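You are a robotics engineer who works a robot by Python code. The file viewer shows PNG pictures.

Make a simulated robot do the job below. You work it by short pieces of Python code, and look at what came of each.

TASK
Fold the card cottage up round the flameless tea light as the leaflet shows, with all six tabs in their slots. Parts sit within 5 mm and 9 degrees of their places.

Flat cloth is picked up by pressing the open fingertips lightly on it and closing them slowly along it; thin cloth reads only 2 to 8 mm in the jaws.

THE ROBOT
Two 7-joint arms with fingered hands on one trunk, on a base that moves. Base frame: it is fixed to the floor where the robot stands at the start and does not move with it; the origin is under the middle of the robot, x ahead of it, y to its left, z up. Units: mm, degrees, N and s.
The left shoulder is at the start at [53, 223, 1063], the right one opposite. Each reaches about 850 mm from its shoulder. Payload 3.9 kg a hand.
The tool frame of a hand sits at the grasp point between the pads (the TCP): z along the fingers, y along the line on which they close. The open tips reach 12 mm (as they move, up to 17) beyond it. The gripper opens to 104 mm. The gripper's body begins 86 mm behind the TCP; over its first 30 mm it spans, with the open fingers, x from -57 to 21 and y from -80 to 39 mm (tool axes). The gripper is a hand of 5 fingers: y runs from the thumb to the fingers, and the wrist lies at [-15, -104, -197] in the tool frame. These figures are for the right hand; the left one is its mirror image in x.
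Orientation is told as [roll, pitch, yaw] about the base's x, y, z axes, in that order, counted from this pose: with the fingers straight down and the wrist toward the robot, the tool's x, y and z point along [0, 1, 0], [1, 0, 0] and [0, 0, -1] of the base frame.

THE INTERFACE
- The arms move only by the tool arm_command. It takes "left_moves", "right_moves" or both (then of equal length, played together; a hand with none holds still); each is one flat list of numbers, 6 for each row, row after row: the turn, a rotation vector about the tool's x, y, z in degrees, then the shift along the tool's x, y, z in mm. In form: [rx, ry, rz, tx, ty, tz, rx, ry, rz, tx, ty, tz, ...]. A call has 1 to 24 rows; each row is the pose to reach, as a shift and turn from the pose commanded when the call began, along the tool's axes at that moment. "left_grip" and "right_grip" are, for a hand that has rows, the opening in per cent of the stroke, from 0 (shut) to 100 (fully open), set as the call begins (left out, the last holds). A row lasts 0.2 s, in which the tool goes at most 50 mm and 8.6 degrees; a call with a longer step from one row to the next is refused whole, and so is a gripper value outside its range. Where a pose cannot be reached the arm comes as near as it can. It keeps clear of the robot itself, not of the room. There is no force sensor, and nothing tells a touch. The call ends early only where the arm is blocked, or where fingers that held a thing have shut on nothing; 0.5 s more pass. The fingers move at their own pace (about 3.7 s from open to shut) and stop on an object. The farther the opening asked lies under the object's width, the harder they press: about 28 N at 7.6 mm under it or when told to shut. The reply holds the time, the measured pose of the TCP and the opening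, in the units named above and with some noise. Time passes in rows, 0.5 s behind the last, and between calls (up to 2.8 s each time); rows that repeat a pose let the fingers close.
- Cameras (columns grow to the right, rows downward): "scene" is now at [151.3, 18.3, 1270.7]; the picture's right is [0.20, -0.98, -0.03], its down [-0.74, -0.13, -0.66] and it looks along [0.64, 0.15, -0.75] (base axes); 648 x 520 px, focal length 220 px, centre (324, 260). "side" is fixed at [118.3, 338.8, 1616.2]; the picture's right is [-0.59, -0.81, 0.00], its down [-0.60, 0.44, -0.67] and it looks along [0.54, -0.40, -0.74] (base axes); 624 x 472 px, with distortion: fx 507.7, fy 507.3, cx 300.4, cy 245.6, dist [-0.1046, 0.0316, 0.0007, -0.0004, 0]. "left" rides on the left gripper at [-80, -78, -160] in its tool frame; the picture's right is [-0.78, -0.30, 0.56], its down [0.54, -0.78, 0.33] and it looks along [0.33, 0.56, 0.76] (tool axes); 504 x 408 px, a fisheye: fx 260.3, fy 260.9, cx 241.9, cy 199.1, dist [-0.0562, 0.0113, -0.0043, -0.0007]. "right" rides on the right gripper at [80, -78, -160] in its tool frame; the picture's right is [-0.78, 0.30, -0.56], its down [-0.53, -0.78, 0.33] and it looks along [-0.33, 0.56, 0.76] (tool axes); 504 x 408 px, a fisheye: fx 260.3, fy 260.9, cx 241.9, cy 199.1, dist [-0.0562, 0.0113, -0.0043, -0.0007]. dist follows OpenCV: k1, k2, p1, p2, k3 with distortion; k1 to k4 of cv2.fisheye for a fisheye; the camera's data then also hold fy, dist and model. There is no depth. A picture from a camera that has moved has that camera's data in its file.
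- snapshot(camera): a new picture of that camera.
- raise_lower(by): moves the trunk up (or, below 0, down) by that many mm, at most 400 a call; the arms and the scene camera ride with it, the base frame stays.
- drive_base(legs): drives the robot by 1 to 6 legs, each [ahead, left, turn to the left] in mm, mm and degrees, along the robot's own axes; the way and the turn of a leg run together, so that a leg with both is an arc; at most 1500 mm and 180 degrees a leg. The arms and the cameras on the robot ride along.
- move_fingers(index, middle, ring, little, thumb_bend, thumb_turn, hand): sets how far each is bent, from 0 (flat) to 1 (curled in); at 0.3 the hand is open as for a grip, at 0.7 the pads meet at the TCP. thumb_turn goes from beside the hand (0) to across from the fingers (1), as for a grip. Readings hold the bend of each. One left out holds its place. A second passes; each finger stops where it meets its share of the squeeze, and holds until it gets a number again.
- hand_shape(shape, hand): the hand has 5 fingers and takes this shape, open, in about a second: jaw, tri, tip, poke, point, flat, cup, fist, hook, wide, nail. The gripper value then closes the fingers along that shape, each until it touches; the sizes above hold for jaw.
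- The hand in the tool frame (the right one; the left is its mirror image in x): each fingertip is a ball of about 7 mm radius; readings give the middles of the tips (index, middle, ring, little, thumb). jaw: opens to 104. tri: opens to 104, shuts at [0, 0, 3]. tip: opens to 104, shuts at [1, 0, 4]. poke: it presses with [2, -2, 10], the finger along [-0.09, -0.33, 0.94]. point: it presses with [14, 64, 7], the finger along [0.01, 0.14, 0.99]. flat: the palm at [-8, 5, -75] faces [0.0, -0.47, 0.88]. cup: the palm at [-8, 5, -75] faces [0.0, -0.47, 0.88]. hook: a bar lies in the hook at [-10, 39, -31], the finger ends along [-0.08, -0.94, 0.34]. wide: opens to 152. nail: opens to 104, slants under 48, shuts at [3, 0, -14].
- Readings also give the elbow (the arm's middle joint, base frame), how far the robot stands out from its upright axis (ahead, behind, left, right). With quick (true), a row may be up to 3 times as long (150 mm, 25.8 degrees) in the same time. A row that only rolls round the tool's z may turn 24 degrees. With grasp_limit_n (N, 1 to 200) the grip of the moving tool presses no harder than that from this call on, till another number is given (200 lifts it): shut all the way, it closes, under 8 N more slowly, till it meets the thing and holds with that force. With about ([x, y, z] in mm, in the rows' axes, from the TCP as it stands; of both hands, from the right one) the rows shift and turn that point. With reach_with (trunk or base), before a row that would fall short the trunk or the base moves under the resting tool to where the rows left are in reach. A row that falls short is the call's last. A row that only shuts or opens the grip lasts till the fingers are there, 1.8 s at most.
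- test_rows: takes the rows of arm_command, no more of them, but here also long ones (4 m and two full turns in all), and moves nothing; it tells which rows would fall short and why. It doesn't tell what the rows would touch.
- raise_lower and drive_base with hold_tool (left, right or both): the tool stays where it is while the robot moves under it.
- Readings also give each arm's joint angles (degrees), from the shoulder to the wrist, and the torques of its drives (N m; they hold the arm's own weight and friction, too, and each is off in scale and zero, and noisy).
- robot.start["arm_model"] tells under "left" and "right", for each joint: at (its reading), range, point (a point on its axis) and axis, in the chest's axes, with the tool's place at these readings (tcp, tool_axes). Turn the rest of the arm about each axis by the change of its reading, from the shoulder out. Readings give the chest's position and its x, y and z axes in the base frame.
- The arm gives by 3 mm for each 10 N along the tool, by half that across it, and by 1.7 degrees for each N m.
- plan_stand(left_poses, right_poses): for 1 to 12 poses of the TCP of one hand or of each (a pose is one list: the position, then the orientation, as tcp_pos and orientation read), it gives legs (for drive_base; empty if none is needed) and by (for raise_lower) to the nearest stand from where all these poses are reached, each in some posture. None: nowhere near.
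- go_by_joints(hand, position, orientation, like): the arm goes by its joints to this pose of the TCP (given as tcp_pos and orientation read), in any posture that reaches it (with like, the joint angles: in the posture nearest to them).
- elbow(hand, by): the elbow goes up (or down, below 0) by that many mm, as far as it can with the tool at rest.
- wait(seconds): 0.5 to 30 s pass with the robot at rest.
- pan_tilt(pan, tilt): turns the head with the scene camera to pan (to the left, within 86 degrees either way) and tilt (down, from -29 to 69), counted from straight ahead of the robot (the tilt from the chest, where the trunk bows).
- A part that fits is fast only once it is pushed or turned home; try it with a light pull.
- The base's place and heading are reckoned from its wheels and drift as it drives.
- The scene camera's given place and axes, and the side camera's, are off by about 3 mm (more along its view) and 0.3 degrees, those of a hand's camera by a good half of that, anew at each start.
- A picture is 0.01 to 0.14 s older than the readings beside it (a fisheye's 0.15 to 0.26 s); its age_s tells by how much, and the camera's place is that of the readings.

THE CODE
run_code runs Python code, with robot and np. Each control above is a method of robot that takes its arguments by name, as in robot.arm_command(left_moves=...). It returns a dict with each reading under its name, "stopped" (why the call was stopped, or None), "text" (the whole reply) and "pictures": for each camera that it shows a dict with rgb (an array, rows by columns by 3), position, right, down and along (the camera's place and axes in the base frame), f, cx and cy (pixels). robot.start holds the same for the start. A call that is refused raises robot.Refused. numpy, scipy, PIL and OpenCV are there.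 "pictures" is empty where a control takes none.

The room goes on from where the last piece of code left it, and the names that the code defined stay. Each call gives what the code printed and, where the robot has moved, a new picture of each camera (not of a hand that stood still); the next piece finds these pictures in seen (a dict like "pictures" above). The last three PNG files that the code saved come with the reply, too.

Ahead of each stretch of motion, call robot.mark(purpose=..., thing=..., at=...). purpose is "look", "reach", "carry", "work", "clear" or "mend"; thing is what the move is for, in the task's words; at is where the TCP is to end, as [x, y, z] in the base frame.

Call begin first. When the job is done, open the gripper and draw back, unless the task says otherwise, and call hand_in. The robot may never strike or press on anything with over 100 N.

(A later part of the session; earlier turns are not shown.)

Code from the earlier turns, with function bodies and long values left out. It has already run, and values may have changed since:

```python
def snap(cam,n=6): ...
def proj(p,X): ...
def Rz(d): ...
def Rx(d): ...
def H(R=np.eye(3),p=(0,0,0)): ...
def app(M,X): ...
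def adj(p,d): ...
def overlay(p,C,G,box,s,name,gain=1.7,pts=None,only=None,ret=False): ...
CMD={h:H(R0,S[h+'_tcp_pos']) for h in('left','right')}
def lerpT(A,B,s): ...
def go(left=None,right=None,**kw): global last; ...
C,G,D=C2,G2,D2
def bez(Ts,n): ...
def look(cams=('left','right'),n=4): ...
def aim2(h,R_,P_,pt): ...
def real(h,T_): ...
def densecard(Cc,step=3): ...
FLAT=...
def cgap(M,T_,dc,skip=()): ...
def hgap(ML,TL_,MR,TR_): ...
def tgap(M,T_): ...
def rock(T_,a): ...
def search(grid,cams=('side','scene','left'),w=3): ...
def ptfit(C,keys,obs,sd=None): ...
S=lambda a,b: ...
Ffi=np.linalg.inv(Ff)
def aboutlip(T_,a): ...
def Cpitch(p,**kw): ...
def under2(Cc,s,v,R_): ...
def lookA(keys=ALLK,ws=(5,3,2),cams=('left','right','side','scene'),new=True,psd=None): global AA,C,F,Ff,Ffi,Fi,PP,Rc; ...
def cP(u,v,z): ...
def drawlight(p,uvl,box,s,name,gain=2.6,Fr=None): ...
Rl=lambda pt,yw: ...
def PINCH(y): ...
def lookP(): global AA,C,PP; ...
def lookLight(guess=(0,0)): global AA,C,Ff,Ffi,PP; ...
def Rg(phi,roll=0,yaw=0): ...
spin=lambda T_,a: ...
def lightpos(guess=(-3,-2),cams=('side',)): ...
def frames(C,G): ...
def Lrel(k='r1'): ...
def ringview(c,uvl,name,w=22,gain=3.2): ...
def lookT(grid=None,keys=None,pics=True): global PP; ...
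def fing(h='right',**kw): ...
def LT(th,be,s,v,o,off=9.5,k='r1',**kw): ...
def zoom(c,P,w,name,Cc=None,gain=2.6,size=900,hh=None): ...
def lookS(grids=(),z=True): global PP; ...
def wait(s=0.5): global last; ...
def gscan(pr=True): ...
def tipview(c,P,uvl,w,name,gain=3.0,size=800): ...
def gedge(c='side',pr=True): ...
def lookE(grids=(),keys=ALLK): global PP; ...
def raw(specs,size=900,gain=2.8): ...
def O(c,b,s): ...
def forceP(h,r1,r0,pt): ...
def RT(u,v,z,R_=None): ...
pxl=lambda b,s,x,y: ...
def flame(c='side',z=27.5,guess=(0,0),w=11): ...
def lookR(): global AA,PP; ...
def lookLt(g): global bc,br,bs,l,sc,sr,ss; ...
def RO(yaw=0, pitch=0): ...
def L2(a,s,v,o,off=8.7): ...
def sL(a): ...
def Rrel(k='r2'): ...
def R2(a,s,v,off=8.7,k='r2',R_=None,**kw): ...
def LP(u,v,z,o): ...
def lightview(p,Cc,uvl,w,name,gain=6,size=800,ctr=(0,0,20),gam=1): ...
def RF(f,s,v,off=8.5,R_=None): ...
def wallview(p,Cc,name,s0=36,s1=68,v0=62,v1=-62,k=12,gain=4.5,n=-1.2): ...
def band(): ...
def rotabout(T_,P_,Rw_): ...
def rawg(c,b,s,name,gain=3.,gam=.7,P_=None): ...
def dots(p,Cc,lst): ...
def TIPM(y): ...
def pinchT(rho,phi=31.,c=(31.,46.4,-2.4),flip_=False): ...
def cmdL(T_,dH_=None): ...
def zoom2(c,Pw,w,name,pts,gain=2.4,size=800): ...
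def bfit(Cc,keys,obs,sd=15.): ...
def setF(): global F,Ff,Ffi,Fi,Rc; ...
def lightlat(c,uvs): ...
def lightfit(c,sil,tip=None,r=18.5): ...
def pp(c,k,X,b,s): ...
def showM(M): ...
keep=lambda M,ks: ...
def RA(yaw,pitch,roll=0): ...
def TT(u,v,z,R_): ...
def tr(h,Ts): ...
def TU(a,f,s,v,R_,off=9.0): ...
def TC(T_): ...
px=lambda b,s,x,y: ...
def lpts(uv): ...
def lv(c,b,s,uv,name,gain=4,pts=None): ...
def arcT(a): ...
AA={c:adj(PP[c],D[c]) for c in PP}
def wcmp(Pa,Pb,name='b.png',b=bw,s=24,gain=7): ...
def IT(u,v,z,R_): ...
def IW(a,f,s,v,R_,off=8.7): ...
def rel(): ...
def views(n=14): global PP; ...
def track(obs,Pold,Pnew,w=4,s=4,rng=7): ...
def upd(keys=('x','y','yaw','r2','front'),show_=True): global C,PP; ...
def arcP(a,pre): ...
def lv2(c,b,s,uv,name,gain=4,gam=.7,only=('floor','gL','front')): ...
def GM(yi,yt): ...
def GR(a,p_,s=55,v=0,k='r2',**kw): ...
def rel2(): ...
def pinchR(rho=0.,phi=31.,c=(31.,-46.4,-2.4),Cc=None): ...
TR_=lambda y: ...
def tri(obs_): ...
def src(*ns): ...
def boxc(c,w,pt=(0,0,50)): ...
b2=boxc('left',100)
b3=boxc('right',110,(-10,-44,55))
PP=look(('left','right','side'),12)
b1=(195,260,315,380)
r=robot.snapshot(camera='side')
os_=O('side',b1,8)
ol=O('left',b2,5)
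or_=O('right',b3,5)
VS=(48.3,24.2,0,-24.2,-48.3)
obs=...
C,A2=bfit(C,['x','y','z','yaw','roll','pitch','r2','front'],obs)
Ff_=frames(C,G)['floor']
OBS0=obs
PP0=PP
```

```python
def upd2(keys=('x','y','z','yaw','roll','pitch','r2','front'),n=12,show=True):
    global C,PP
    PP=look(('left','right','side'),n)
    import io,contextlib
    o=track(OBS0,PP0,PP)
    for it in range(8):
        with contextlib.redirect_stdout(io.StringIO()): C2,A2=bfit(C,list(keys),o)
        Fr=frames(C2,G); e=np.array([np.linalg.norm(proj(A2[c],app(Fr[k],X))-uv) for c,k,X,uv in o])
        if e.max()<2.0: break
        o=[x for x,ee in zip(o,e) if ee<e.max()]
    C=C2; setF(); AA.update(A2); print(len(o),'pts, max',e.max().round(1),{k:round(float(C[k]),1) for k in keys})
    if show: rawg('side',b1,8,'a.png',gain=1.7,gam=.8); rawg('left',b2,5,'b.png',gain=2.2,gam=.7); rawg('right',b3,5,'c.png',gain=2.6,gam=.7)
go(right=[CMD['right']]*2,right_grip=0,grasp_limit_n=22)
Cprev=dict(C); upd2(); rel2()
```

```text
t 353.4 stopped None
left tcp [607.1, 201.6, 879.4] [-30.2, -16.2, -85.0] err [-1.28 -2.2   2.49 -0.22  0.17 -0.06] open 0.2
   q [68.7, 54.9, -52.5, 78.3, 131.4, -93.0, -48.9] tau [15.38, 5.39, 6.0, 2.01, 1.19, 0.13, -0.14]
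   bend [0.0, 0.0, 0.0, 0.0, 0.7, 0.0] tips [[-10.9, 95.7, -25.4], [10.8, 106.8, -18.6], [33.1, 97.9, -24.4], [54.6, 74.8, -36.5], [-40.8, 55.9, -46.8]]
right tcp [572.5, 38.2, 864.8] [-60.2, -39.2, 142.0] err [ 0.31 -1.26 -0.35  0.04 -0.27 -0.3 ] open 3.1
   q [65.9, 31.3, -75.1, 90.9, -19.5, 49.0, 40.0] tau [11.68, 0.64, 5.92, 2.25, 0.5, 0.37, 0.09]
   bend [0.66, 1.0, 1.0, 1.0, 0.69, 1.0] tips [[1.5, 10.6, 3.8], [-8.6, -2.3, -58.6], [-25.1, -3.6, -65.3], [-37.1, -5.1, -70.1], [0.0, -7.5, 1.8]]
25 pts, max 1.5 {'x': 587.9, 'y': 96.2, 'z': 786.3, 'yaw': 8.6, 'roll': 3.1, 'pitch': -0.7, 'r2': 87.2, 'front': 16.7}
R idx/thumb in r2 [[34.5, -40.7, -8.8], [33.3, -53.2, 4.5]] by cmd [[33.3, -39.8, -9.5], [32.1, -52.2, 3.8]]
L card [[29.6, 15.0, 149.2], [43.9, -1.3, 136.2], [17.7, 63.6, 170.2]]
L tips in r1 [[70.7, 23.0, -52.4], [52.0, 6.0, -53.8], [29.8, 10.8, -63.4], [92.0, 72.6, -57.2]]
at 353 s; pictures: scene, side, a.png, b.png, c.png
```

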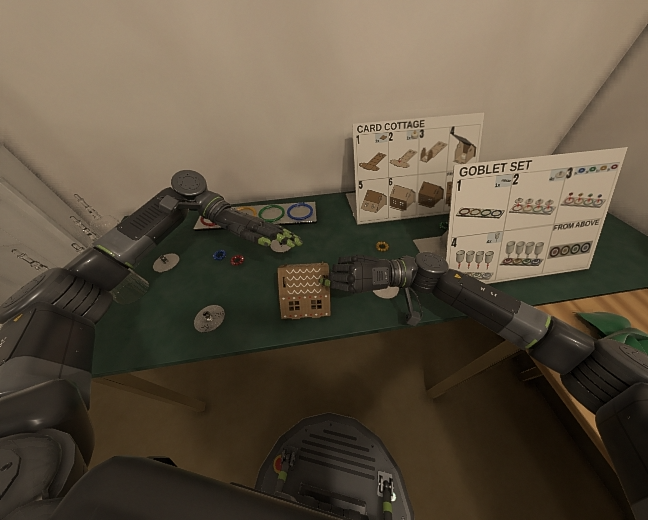

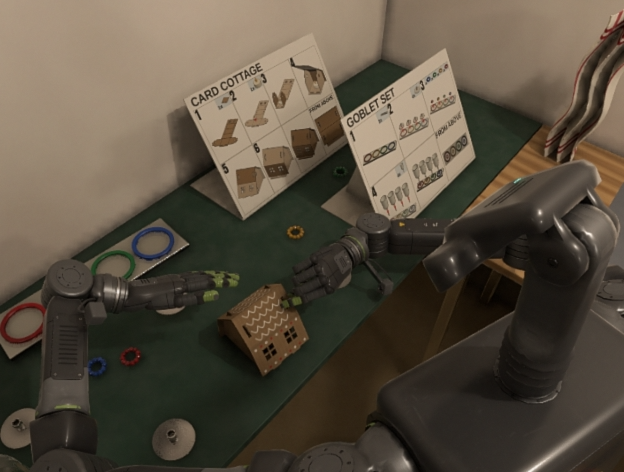

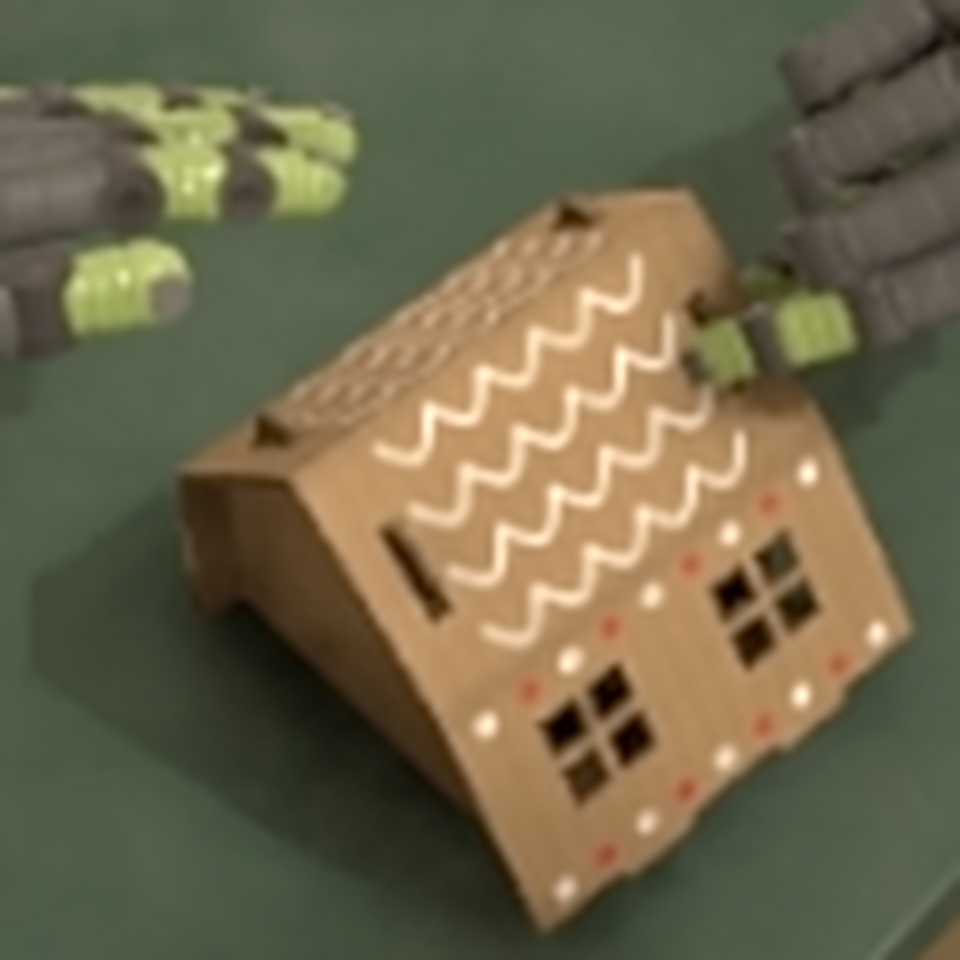

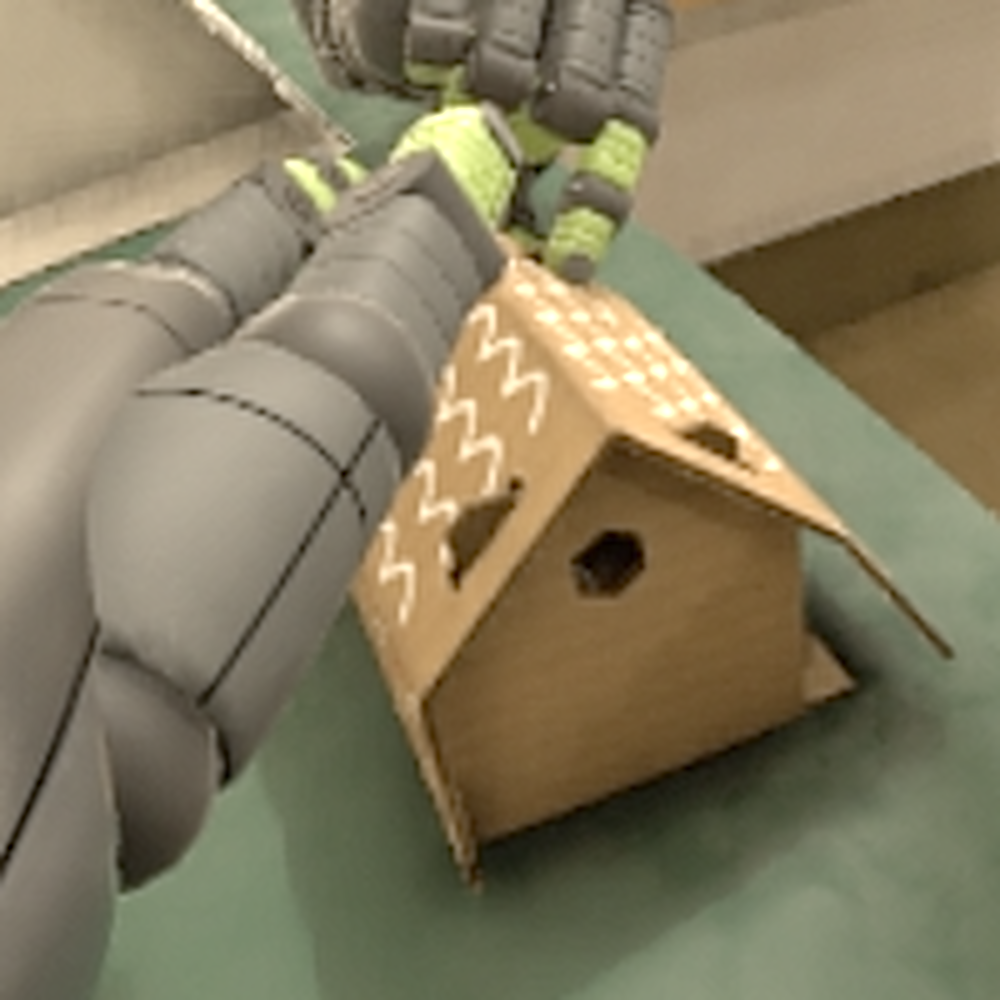

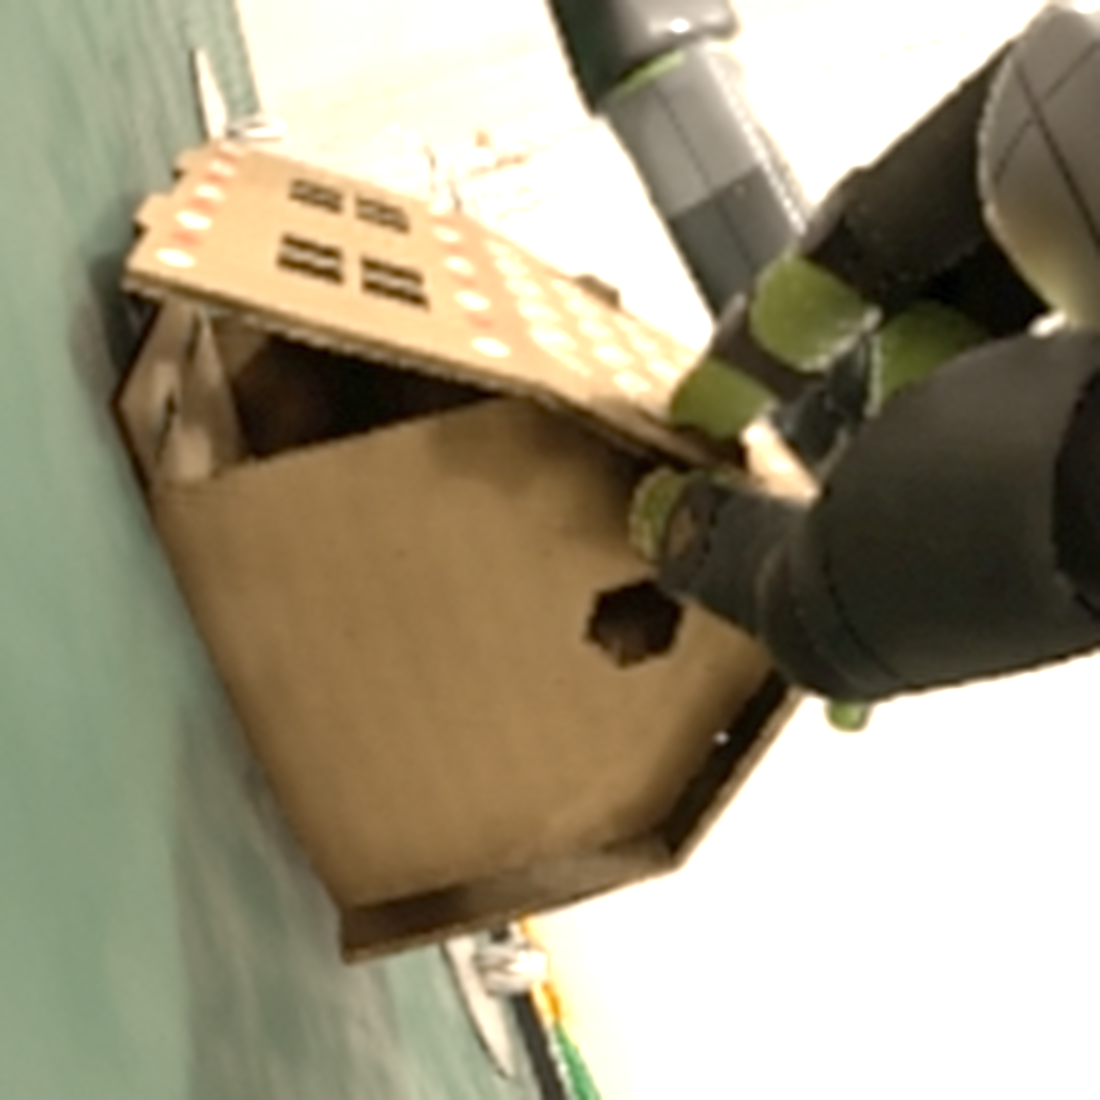

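```python
go(right=[CMD['right']]*3,right_grip=0,grasp_limit_n=200)
Cprev=dict(C); upd2(); rel2()
print((np.linalg.inv(frames(C,G)['r2'])@CMD['right']).round(2))
```

```text
t 354.1 stopped None
left tcp [607.1, 201.6, 879.3] [-30.2, -16.2, -85.0] err [-1.28 -2.2   2.39 -0.22  0.17 -0.06] open 0.2
   q [68.7, 54.9, -52.5, 78.3, 131.4, -93.0, -48.9] tau [15.42, 5.0, 6.22, 1.96, 1.21, 0.13, -0.12]
   bend [0.0, 0.0, 0.0, 0.0, 0.7, 0.0] tips [[-10.9, 95.7, -25.4], [10.8, 106.8, -18.6], [33.1, 97.9, -24.4], [54.6, 74.8, -36.5], [-40.8, 55.9, -46.8]]
right tcp [572.6, 38.0, 864.6] [-60.2, -39.2, 142.0] err [ 0.41 -1.46 -0.55  0.04 -0.27 -0.3 ] open 2.7
   q [65.9, 31.3, -75.1, 90.8, -19.5, 49.0, 40.0] tau [11.8, 0.27, 5.82, 2.54, 0.49, 0.3, 0.16]
   bend [0.66, 1.0, 1.0, 1.0, 0.69, 1.0] tips [[1.5, 10.6, 3.8], [-8.6, -2.3, -58.6], [-25.1, -3.6, -65.3], [-37.1, -5.1, -70.1], [0.0, -7.5, 1.8]]
25 pts, max 1.3 {'x': 588.3, 'y': 95.2, 'z': 786.2, 'yaw': 7.7, 'roll': 2.9, 'pitch': -0.4, 'r2': 87.0, 'front': 16.8}
R idx/thumb in r2 [[34.8, -41.5, -8.5], [33.4, -53.8, 5.0]] by cmd [[33.4, -39.5, -9.3], [32.0, -51.7, 4.2]]
L card [[29.7, 17.1, 149.4], [44.2, 1.0, 136.4], [17.0, 65.4, 170.5]]
L tips in r1 [[71.5, 24.7, -52.2], [52.7, 7.9, -53.9], [30.5, 13.2, -63.5], [93.6, 74.0, -56.4]]
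[[  1.    -0.01  -0.01  32.14]
 [  0.01   0.58   0.81 -48.99]
 [ -0.    -0.81   0.58   1.42]
 [  0.     0.     0.     1.  ]]
at 354 s; pictures: scene, side, a.png, b.png, c.png
```

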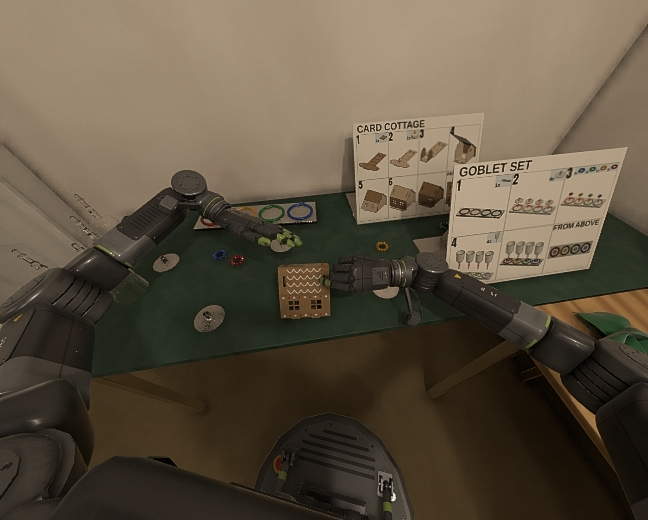

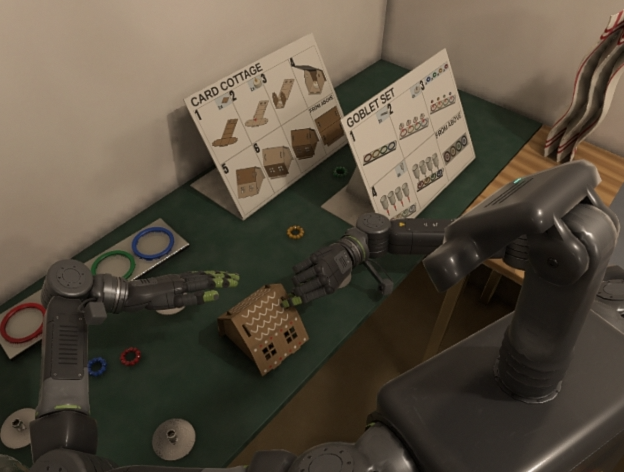

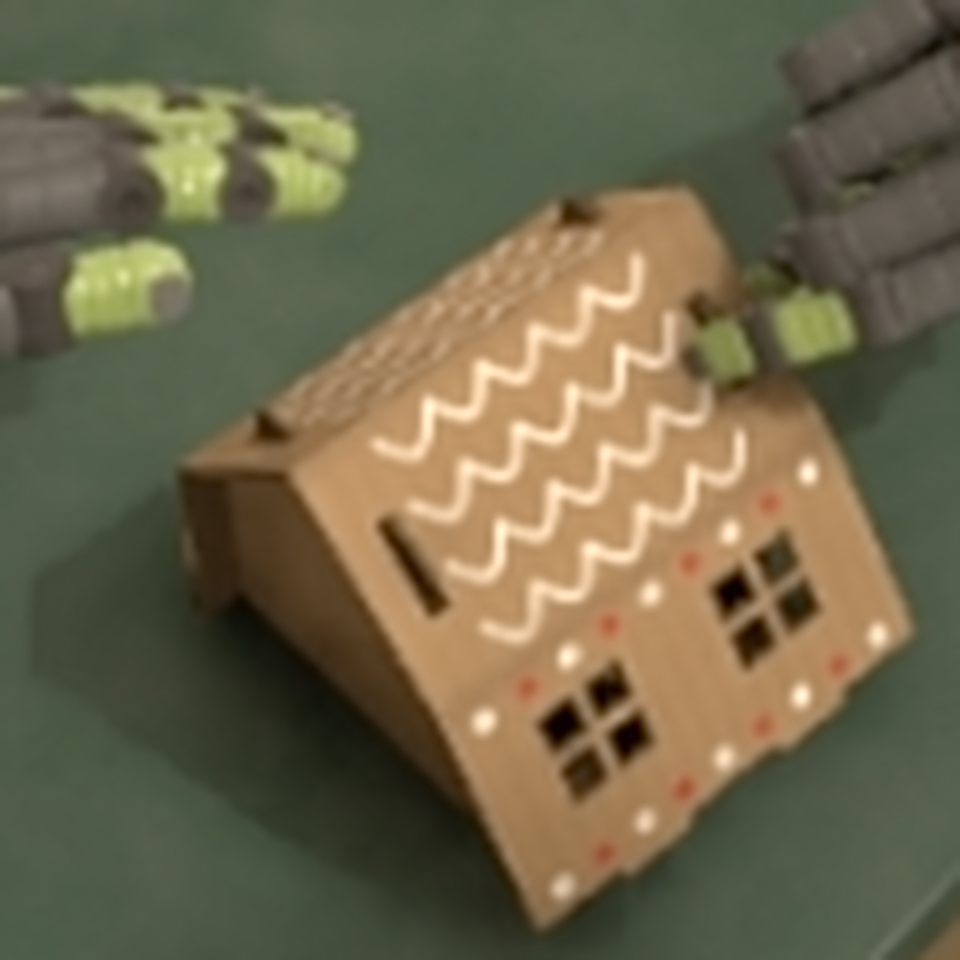

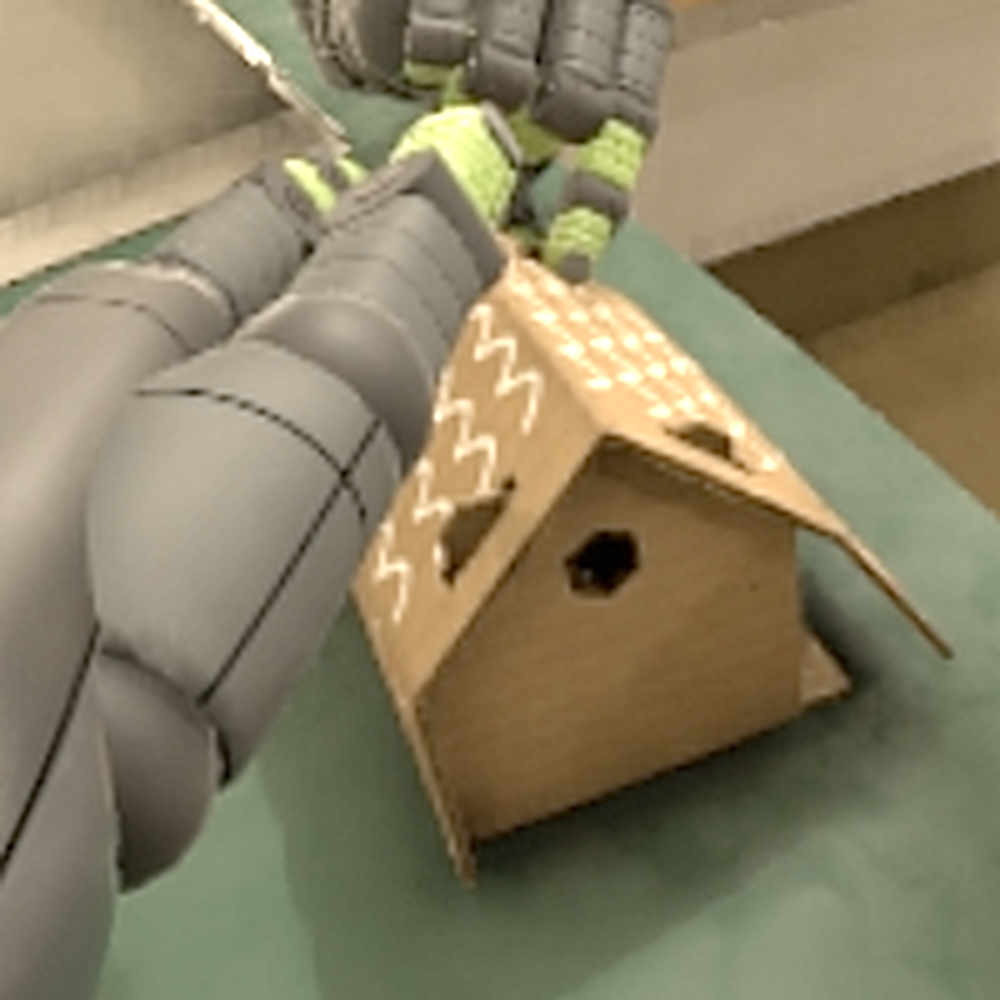

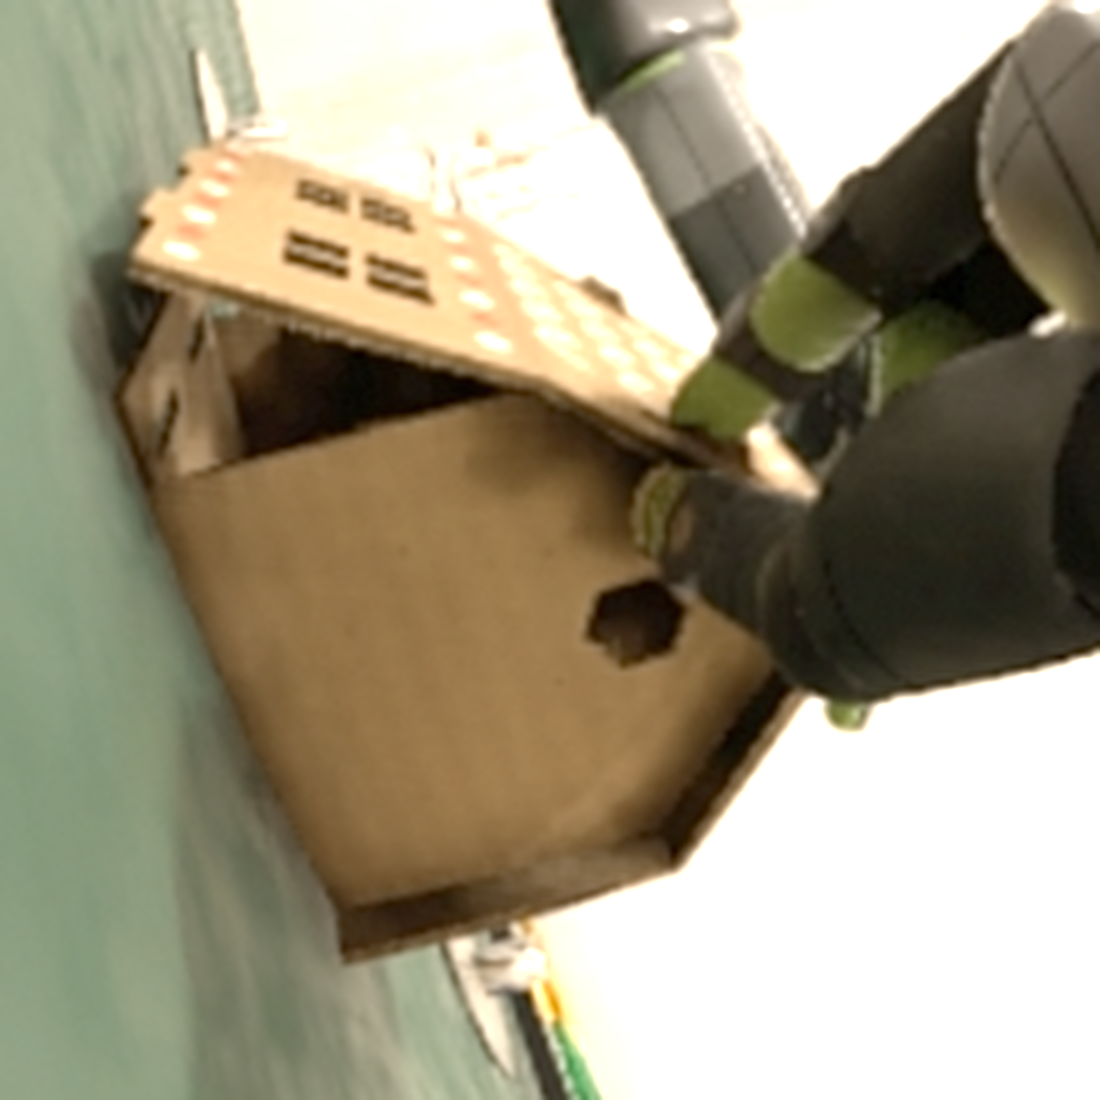

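```python
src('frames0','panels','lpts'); print(G)
PL=snap('left',40); AA['left']['rgb']=PL['rgb']
u=proj(AA['left'],app(frames(C,G)['gL'],[65.3,0,0])); bw=(int(u[0])-13,int(u[1])-13,int(u[0])+13,int(u[1])+13)
lv2('left',bw,28,(11,-5),'a.png',gain=6,only=('gL',))
print(app(Ffi,np.array(AA['left']['position'])))
for a in (91,90,88,87.5,87,86.5,86,85):
    out=[]
    for f in np.arange(25,60,.25):
        Fr=frames(dict(C,r2=a,front=f),G); M=np.linalg.inv(Fr['floor'])@Fr['front']; p=app(M,[61.6,0,1.2]); out.append((f,p[0],p[2]-1.2))
    out=np.array(out); i=np.argmin(abs(out[:,1]+56.5)); j=np.argmin(abs(out[:,1]+42.3)); print(a,'at lip',out[i].round(1),'min',out[i:j,2].min().round(1),'at slot',out[j].round(1))
```

```text
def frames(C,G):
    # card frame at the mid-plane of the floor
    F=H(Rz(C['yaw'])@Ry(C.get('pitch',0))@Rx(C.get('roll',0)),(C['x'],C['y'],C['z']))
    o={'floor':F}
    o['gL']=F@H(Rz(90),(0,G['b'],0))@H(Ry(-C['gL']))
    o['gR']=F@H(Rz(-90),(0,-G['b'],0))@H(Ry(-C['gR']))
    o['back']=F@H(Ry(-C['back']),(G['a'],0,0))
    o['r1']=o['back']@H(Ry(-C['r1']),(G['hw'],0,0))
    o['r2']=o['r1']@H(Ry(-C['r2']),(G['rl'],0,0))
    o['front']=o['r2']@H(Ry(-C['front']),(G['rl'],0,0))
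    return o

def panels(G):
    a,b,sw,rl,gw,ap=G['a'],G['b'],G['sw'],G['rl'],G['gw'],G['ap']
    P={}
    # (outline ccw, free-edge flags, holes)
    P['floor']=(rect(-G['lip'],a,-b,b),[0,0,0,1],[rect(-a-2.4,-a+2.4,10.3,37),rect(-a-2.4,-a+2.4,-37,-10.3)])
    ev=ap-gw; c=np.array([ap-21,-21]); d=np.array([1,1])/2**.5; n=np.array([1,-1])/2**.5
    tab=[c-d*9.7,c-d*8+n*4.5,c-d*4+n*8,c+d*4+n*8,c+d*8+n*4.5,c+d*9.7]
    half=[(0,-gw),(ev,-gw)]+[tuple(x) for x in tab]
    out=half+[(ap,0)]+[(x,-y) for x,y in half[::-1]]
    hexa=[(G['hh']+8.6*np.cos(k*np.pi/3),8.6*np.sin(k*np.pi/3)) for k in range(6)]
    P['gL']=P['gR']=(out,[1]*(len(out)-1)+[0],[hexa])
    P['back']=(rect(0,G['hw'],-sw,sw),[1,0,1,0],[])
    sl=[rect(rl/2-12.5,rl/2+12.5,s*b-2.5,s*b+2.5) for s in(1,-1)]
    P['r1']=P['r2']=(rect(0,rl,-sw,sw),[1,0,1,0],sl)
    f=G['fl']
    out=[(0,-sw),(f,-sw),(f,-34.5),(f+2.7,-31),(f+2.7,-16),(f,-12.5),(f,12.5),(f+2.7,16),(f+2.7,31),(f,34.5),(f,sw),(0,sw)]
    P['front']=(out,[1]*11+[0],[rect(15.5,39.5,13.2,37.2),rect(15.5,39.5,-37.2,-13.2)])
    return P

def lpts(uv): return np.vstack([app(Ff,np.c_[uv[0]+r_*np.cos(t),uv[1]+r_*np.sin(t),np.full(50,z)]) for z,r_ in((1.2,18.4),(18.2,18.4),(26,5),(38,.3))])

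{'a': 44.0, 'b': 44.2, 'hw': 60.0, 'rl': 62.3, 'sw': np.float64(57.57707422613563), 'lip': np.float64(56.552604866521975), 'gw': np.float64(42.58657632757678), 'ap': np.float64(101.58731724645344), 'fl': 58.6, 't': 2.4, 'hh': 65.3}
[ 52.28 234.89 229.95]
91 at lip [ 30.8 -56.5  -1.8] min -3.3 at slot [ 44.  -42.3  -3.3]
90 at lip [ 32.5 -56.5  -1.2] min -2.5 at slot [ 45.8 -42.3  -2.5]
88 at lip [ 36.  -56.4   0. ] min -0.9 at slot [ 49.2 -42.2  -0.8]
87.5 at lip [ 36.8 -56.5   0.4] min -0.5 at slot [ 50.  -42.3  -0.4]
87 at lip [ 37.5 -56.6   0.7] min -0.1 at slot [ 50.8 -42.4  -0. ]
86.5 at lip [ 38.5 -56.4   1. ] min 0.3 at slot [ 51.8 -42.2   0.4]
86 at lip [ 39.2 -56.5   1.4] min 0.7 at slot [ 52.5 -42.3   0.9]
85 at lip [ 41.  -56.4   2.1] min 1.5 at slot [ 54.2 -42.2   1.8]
at 354 s; pictures: a.png
```

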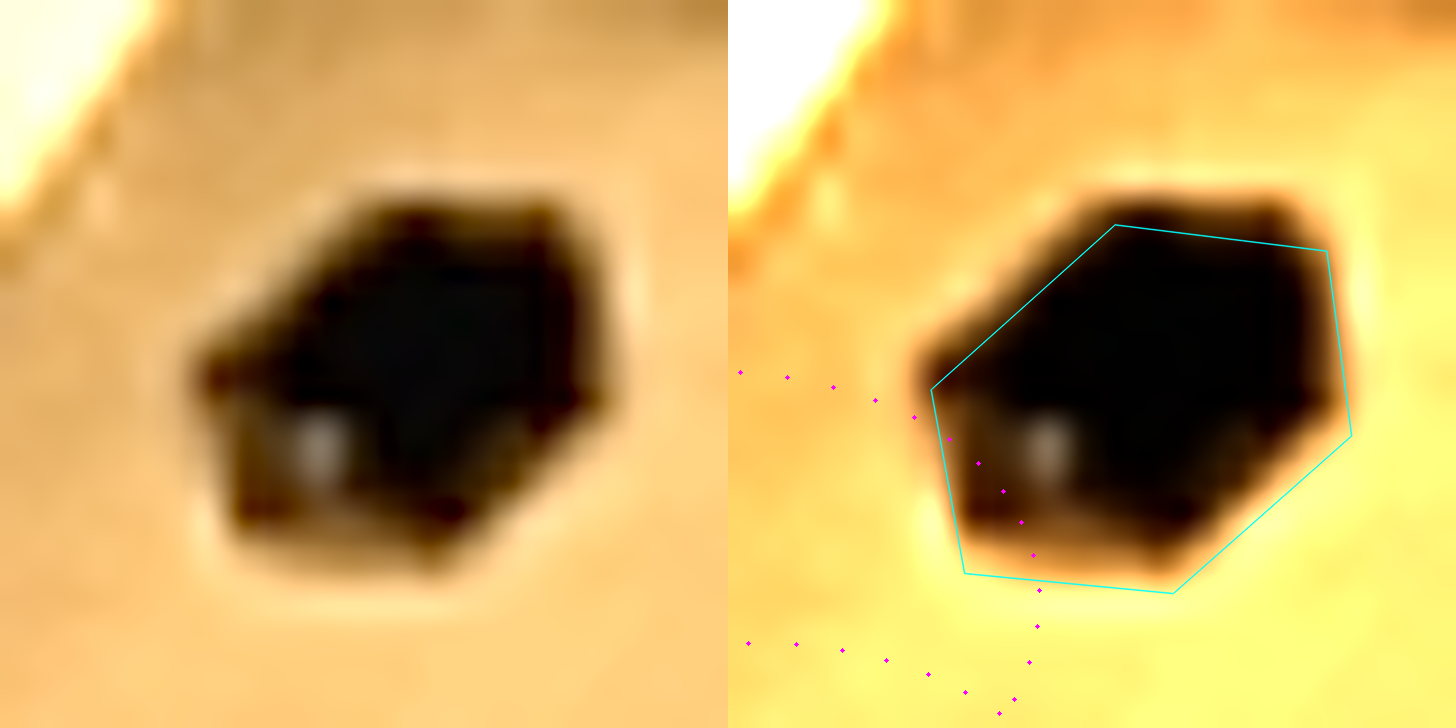

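```python
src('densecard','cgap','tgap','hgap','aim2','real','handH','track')
def housepose(tilt,dirn,yaw,xy=(594.,90.),gap=.5):
    d=np.array(dirn,float); d/=np.linalg.norm(d)
    Cn=dict(C,yaw=yaw,pitch=tilt*d[0],roll=-tilt*d[1],x=xy[0],y=xy[1],z=785.57)
    Fq=frames(Cn,G)['floor']; P=np.array([-56.5,44.2,-1.2]); p0=app(H(Rz(yaw),(xy[0],xy[1],785.57)),P)+[0,0,gap]
    dd=p0-app(Fq,P); Cn['x']+=dd[0]; Cn['y']+=dd[1]; Cn['z']+=dd[2]; return Cn
GR=np.linalg.inv(frames(C,G)['floor'])@CMD['right']
Ct=housepose(13,(-.87,.5),3.); Ft=frames(Ct,G)['floor']; TRt=Ft@GR
print({k:round(float(v),1) for k,v in Ct.items()},TRt[:3,3].round(1),app(TRt,[80,-78,-160]).round(),app(TRt,[-15,-104,-197]).round(),tr('right',[TRt]))
```

```text
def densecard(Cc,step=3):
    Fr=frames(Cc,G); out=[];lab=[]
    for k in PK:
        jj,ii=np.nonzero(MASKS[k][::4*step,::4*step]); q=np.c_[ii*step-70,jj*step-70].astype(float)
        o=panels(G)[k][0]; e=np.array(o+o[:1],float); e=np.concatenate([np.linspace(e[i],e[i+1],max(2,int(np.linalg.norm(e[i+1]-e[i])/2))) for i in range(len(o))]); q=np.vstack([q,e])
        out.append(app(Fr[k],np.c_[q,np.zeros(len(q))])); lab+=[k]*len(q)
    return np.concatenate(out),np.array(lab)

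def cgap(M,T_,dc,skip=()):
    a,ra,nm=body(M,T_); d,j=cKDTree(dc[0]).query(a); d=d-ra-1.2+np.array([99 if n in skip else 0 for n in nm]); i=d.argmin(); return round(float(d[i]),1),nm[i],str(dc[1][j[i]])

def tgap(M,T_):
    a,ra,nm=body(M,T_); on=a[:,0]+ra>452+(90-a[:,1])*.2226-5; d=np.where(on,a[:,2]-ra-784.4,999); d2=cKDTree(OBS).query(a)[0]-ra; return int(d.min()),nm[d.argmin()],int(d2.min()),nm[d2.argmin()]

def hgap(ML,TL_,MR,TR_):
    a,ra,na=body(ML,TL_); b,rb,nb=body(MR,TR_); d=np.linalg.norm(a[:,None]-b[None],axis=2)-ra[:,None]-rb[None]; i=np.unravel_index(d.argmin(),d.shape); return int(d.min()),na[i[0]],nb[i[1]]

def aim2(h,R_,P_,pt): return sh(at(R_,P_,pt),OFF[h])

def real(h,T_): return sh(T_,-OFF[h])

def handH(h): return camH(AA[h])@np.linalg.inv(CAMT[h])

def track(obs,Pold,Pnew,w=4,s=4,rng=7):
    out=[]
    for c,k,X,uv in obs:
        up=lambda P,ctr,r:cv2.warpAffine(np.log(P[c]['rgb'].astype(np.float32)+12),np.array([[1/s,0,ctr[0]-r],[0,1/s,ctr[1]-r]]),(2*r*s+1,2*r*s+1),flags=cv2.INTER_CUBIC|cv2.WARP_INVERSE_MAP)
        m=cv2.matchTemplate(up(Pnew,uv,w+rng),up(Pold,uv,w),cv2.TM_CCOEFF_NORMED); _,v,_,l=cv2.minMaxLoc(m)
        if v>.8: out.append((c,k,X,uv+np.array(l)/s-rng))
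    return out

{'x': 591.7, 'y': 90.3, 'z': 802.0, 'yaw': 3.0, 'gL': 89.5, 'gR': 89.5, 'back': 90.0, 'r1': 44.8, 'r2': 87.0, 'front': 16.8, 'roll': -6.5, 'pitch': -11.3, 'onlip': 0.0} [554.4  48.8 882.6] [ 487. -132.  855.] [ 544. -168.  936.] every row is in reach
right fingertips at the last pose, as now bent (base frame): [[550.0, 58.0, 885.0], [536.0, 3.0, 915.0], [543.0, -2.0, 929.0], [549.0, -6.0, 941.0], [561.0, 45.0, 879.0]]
at 354 s; pictures: scene, side
```

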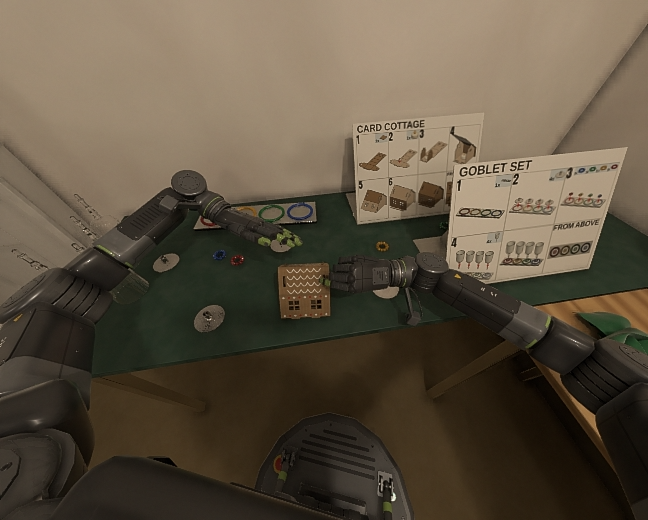

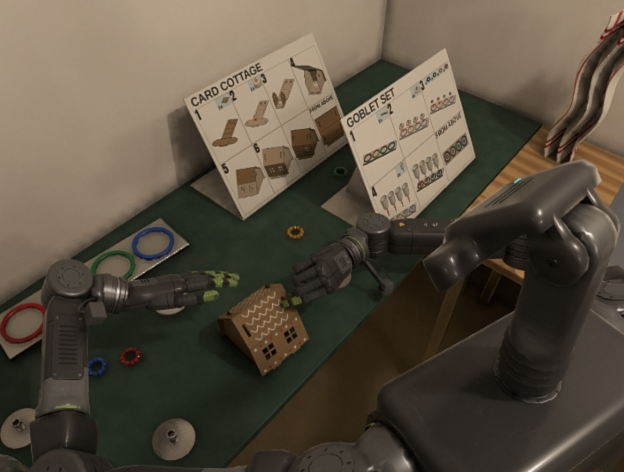

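```python
Cl=dict(C)
def Lcam(Fq,vc,pu,yw,tgt=(4.5,-2.5,30)):
    w=np.array([0,44.2,65.8]); tg=np.array(tgt,float); cam=tg+(w-tg)*(vc-tg[1])/(w[1]-tg[1])
    R_=Rz(yw)@Rx(-pu)@L00[:3,:3]
    return aim2('left',R_,app(Fq,cam),np.array([-80,-78,-160.])),cam
L00=CMD['left'].copy()
dcs=[densecard({k:Cl[k]*(1-s)+Ct[k]*s for k in Cl}) for s in (0,.33,.66,1)]
MR=TR_(10)
for vc in (190,215,240):
  for pu,yw in ((15,10),(22,10),(30,10),(20,22),(28,22)):
    T_,cam=Lcam(Ft,vc,pu,yw)
    g=[cgap(FLAT,real('left',lerpT(L00,T_,s)),dc) for s,dc in zip((0,.33,.66,1),dcs)]
    print(vc,pu,yw,cam.round(),min(g),tgap(FLAT,real('left',T_)),hgap(FLAT,real('left',T_),MR,TRt),tr('left',[T_])[:60].replace('\n',' '))
```

```text
190 15 10 [-14. 190. 178.] (-1.5, 'idx0', 'r1') (79, 'palmL0', 114, 'wrist0') (28, 'idx0', 'idx0') every row is in reach left fingertips at the last pose, as n
190 22 10 [-14. 190. 178.] (18.7, 'thumb1', 'r1') (77, 'wrist0', 113, 'wrist0') (30, 'idx0', 'ring1') every row is in reach left fingertips at the last pose, as n
190 30 10 [-14. 190. 178.] (31.3, 'thumb1', 'r1') (75, 'wrist0', 112, 'wrist0') (38, 'idx0', 'lit1') every row is in reach left fingertips at the last pose, as n
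190 20 22 [-14. 190. 178.] (25.2, 'thumb0', 'r1') (78, 'wrist0', 109, 'wrist0') (76, 'idx0', 'ring1') every row is in reach left fingertips at the last pose, as n
190 28 22 [-14. 190. 178.] (39.5, 'thumb1', 'r1') (75, 'wrist0', 108, 'wrist0') (79, 'idx0', 'lit1') every row is in reach left fingertips at the last pose, as n
215 15 10 [-16. 215. 197.] (11.0, 'idx0', 'r2') (95, 'palmL0', 121, 'wrist0') (44, 'idx0', 'ring1') every row is in reach left fingertips at the last pose, as n
215 22 10 [-16. 215. 197.] (38.0, 'ring1', 'gL') (92, 'wrist0', 122, 'wrist0') (46, 'idx0', 'ring1') every row is in reach left fingertips at the last pose, as n
215 30 10 [-16. 215. 197.] (40.0, 'idx0', 'r1') (90, 'wrist0', 120, 'wrist0') (61, 'idx0', 'lit1') every row is in reach left fingertips at the last pose, as n
215 20 22 [-16. 215. 197.] (40.0, 'idx0', 'r1') (93, 'wrist0', 121, 'wrist0') (86, 'idx0', 'ring1') every row is in reach left fingertips at the last pose, as n
215 28 22 [-16. 215. 197.] (40.0, 'idx0', 'r1') (91, 'wrist0', 120, 'wrist0') (93, 'idx0', 'lit1') every row is in reach left fingertips at the last pose, as n
240 15 10 [-19. 240. 216.] (28.4, 'ring0', 'gL') (110, 'palmL0', 126, 'palmI0') (66, 'mid0', 'ring1') every row is in reach left fingertips at the last pose, as n
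240 22 10 [-19. 240. 216.] (40.0, 'idx0', 'r1') (108, 'wrist0', 132, 'wrist0') (71, 'mid0', 'ring1') every row is in reach left fingertips at the last pose, as n
240 30 10 [-19. 240. 216.] (40.0, 'idx0', 'r1') (105, 'wrist0', 133, 'wrist0') (86, 'mid0', 'lit1') every row is in reach left fingertips at the last pose, as n
240 20 22 [-19. 240. 216.] (40.0, 'idx0', 'r1') (108, 'wrist0', 135, 'wrist0') (103, 'idx0', 'ring1') every row is in reach left fingertips at the last pose, as n
240 28 22 [-19. 240. 216.] (40.0, 'idx0', 'r1') (106, 'wrist0', 136, 'wrist0') (114, 'idx0', 'lit1') every row is in reach left fingertips at the last pose, as n
at 354 s; pictures: scene, side
```

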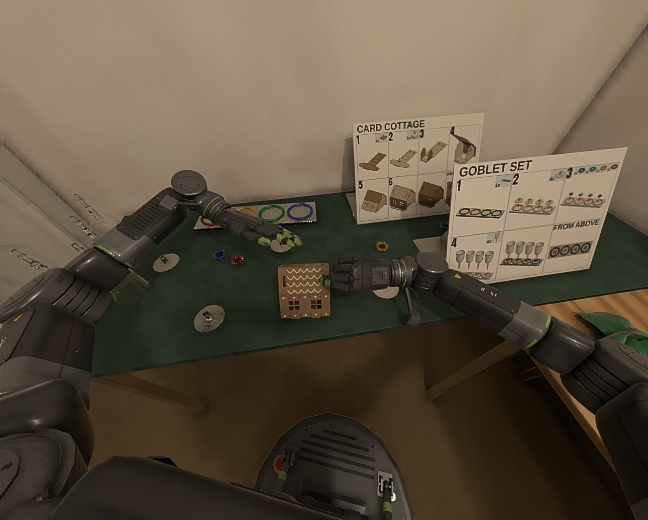

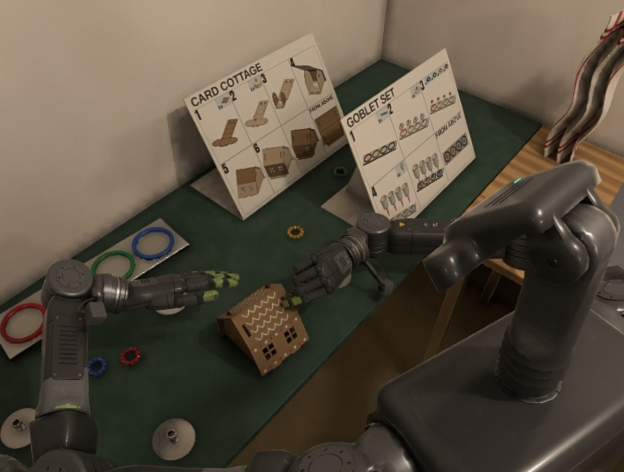

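```python
TLt,cam=Lcam(Ft,195,19,21)
robot.mark(purpose='mend',thing='tea light in the card cottage',at=TRt[:3,3].round().tolist())
go(left=bez([CMD['left'],TLt],9),right=bez([CMD['right'],TRt],9))
C=dict(Ct); setF()
PP=look(('left','right','side'),14)
for c in ('left','right','side'): AA[c]=adj(PP[c],D[c])
b1=boxc('side',62); b2=boxc('left',110,(-10,44,50)); print(b1,b2)
overlay(AA['side'],C,G,b1,8,'a.png',1.7); rawg('left',b2,5,'b.png',gain=2.6,gam=.7); rawg('right',b3,5,'c.png',gain=2.6,gam=.7)
```

```text
t 356.3 stopped None
left tcp [598.6, 146.4, 849.5] [-31.8, -35.0, -63.4] err [-1.45 -2.04  3.56 -0.01 -0.17 -0.16] open 0.2
   q [44.2, 62.2, -42.5, 95.0, 144.0, -59.2, -58.1] tau [12.7, 7.69, 6.38, 2.5, 1.09, -0.02, -0.11]
   bend [0.0, 0.0, 0.0, 0.0, 0.7, 0.0] tips [[-10.9, 95.7, -25.4], [10.8, 106.8, -18.6], [33.1, 97.9, -24.4], [54.6, 74.8, -36.5], [-40.8, 55.9, -46.8]]
right tcp [556.5, 47.8, 882.7] [-61.7, -25.2, 137.1] err [ 2.13 -1.03  0.14  0.28 -0.1  -0.25] open 2.7
   q [73.1, 36.0, -80.9, 105.7, -30.0, 31.6, 43.9] tau [11.69, -0.43, 6.22, 2.08, 0.31, -0.03, 0.2]
   bend [0.66, 1.0, 1.0, 1.0, 0.69, 1.0] tips [[1.5, 10.6, 3.8], [-8.6, -2.3, -58.6], [-25.1, -3.6, -65.3], [-37.1, -5.1, -70.1], [0.0, -7.5, 1.8]]
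(195, 255, 319, 379) (171, 141, 391, 361)
at 356 s; pictures: scene, right, left, side, a.png, b.png, c.png
```

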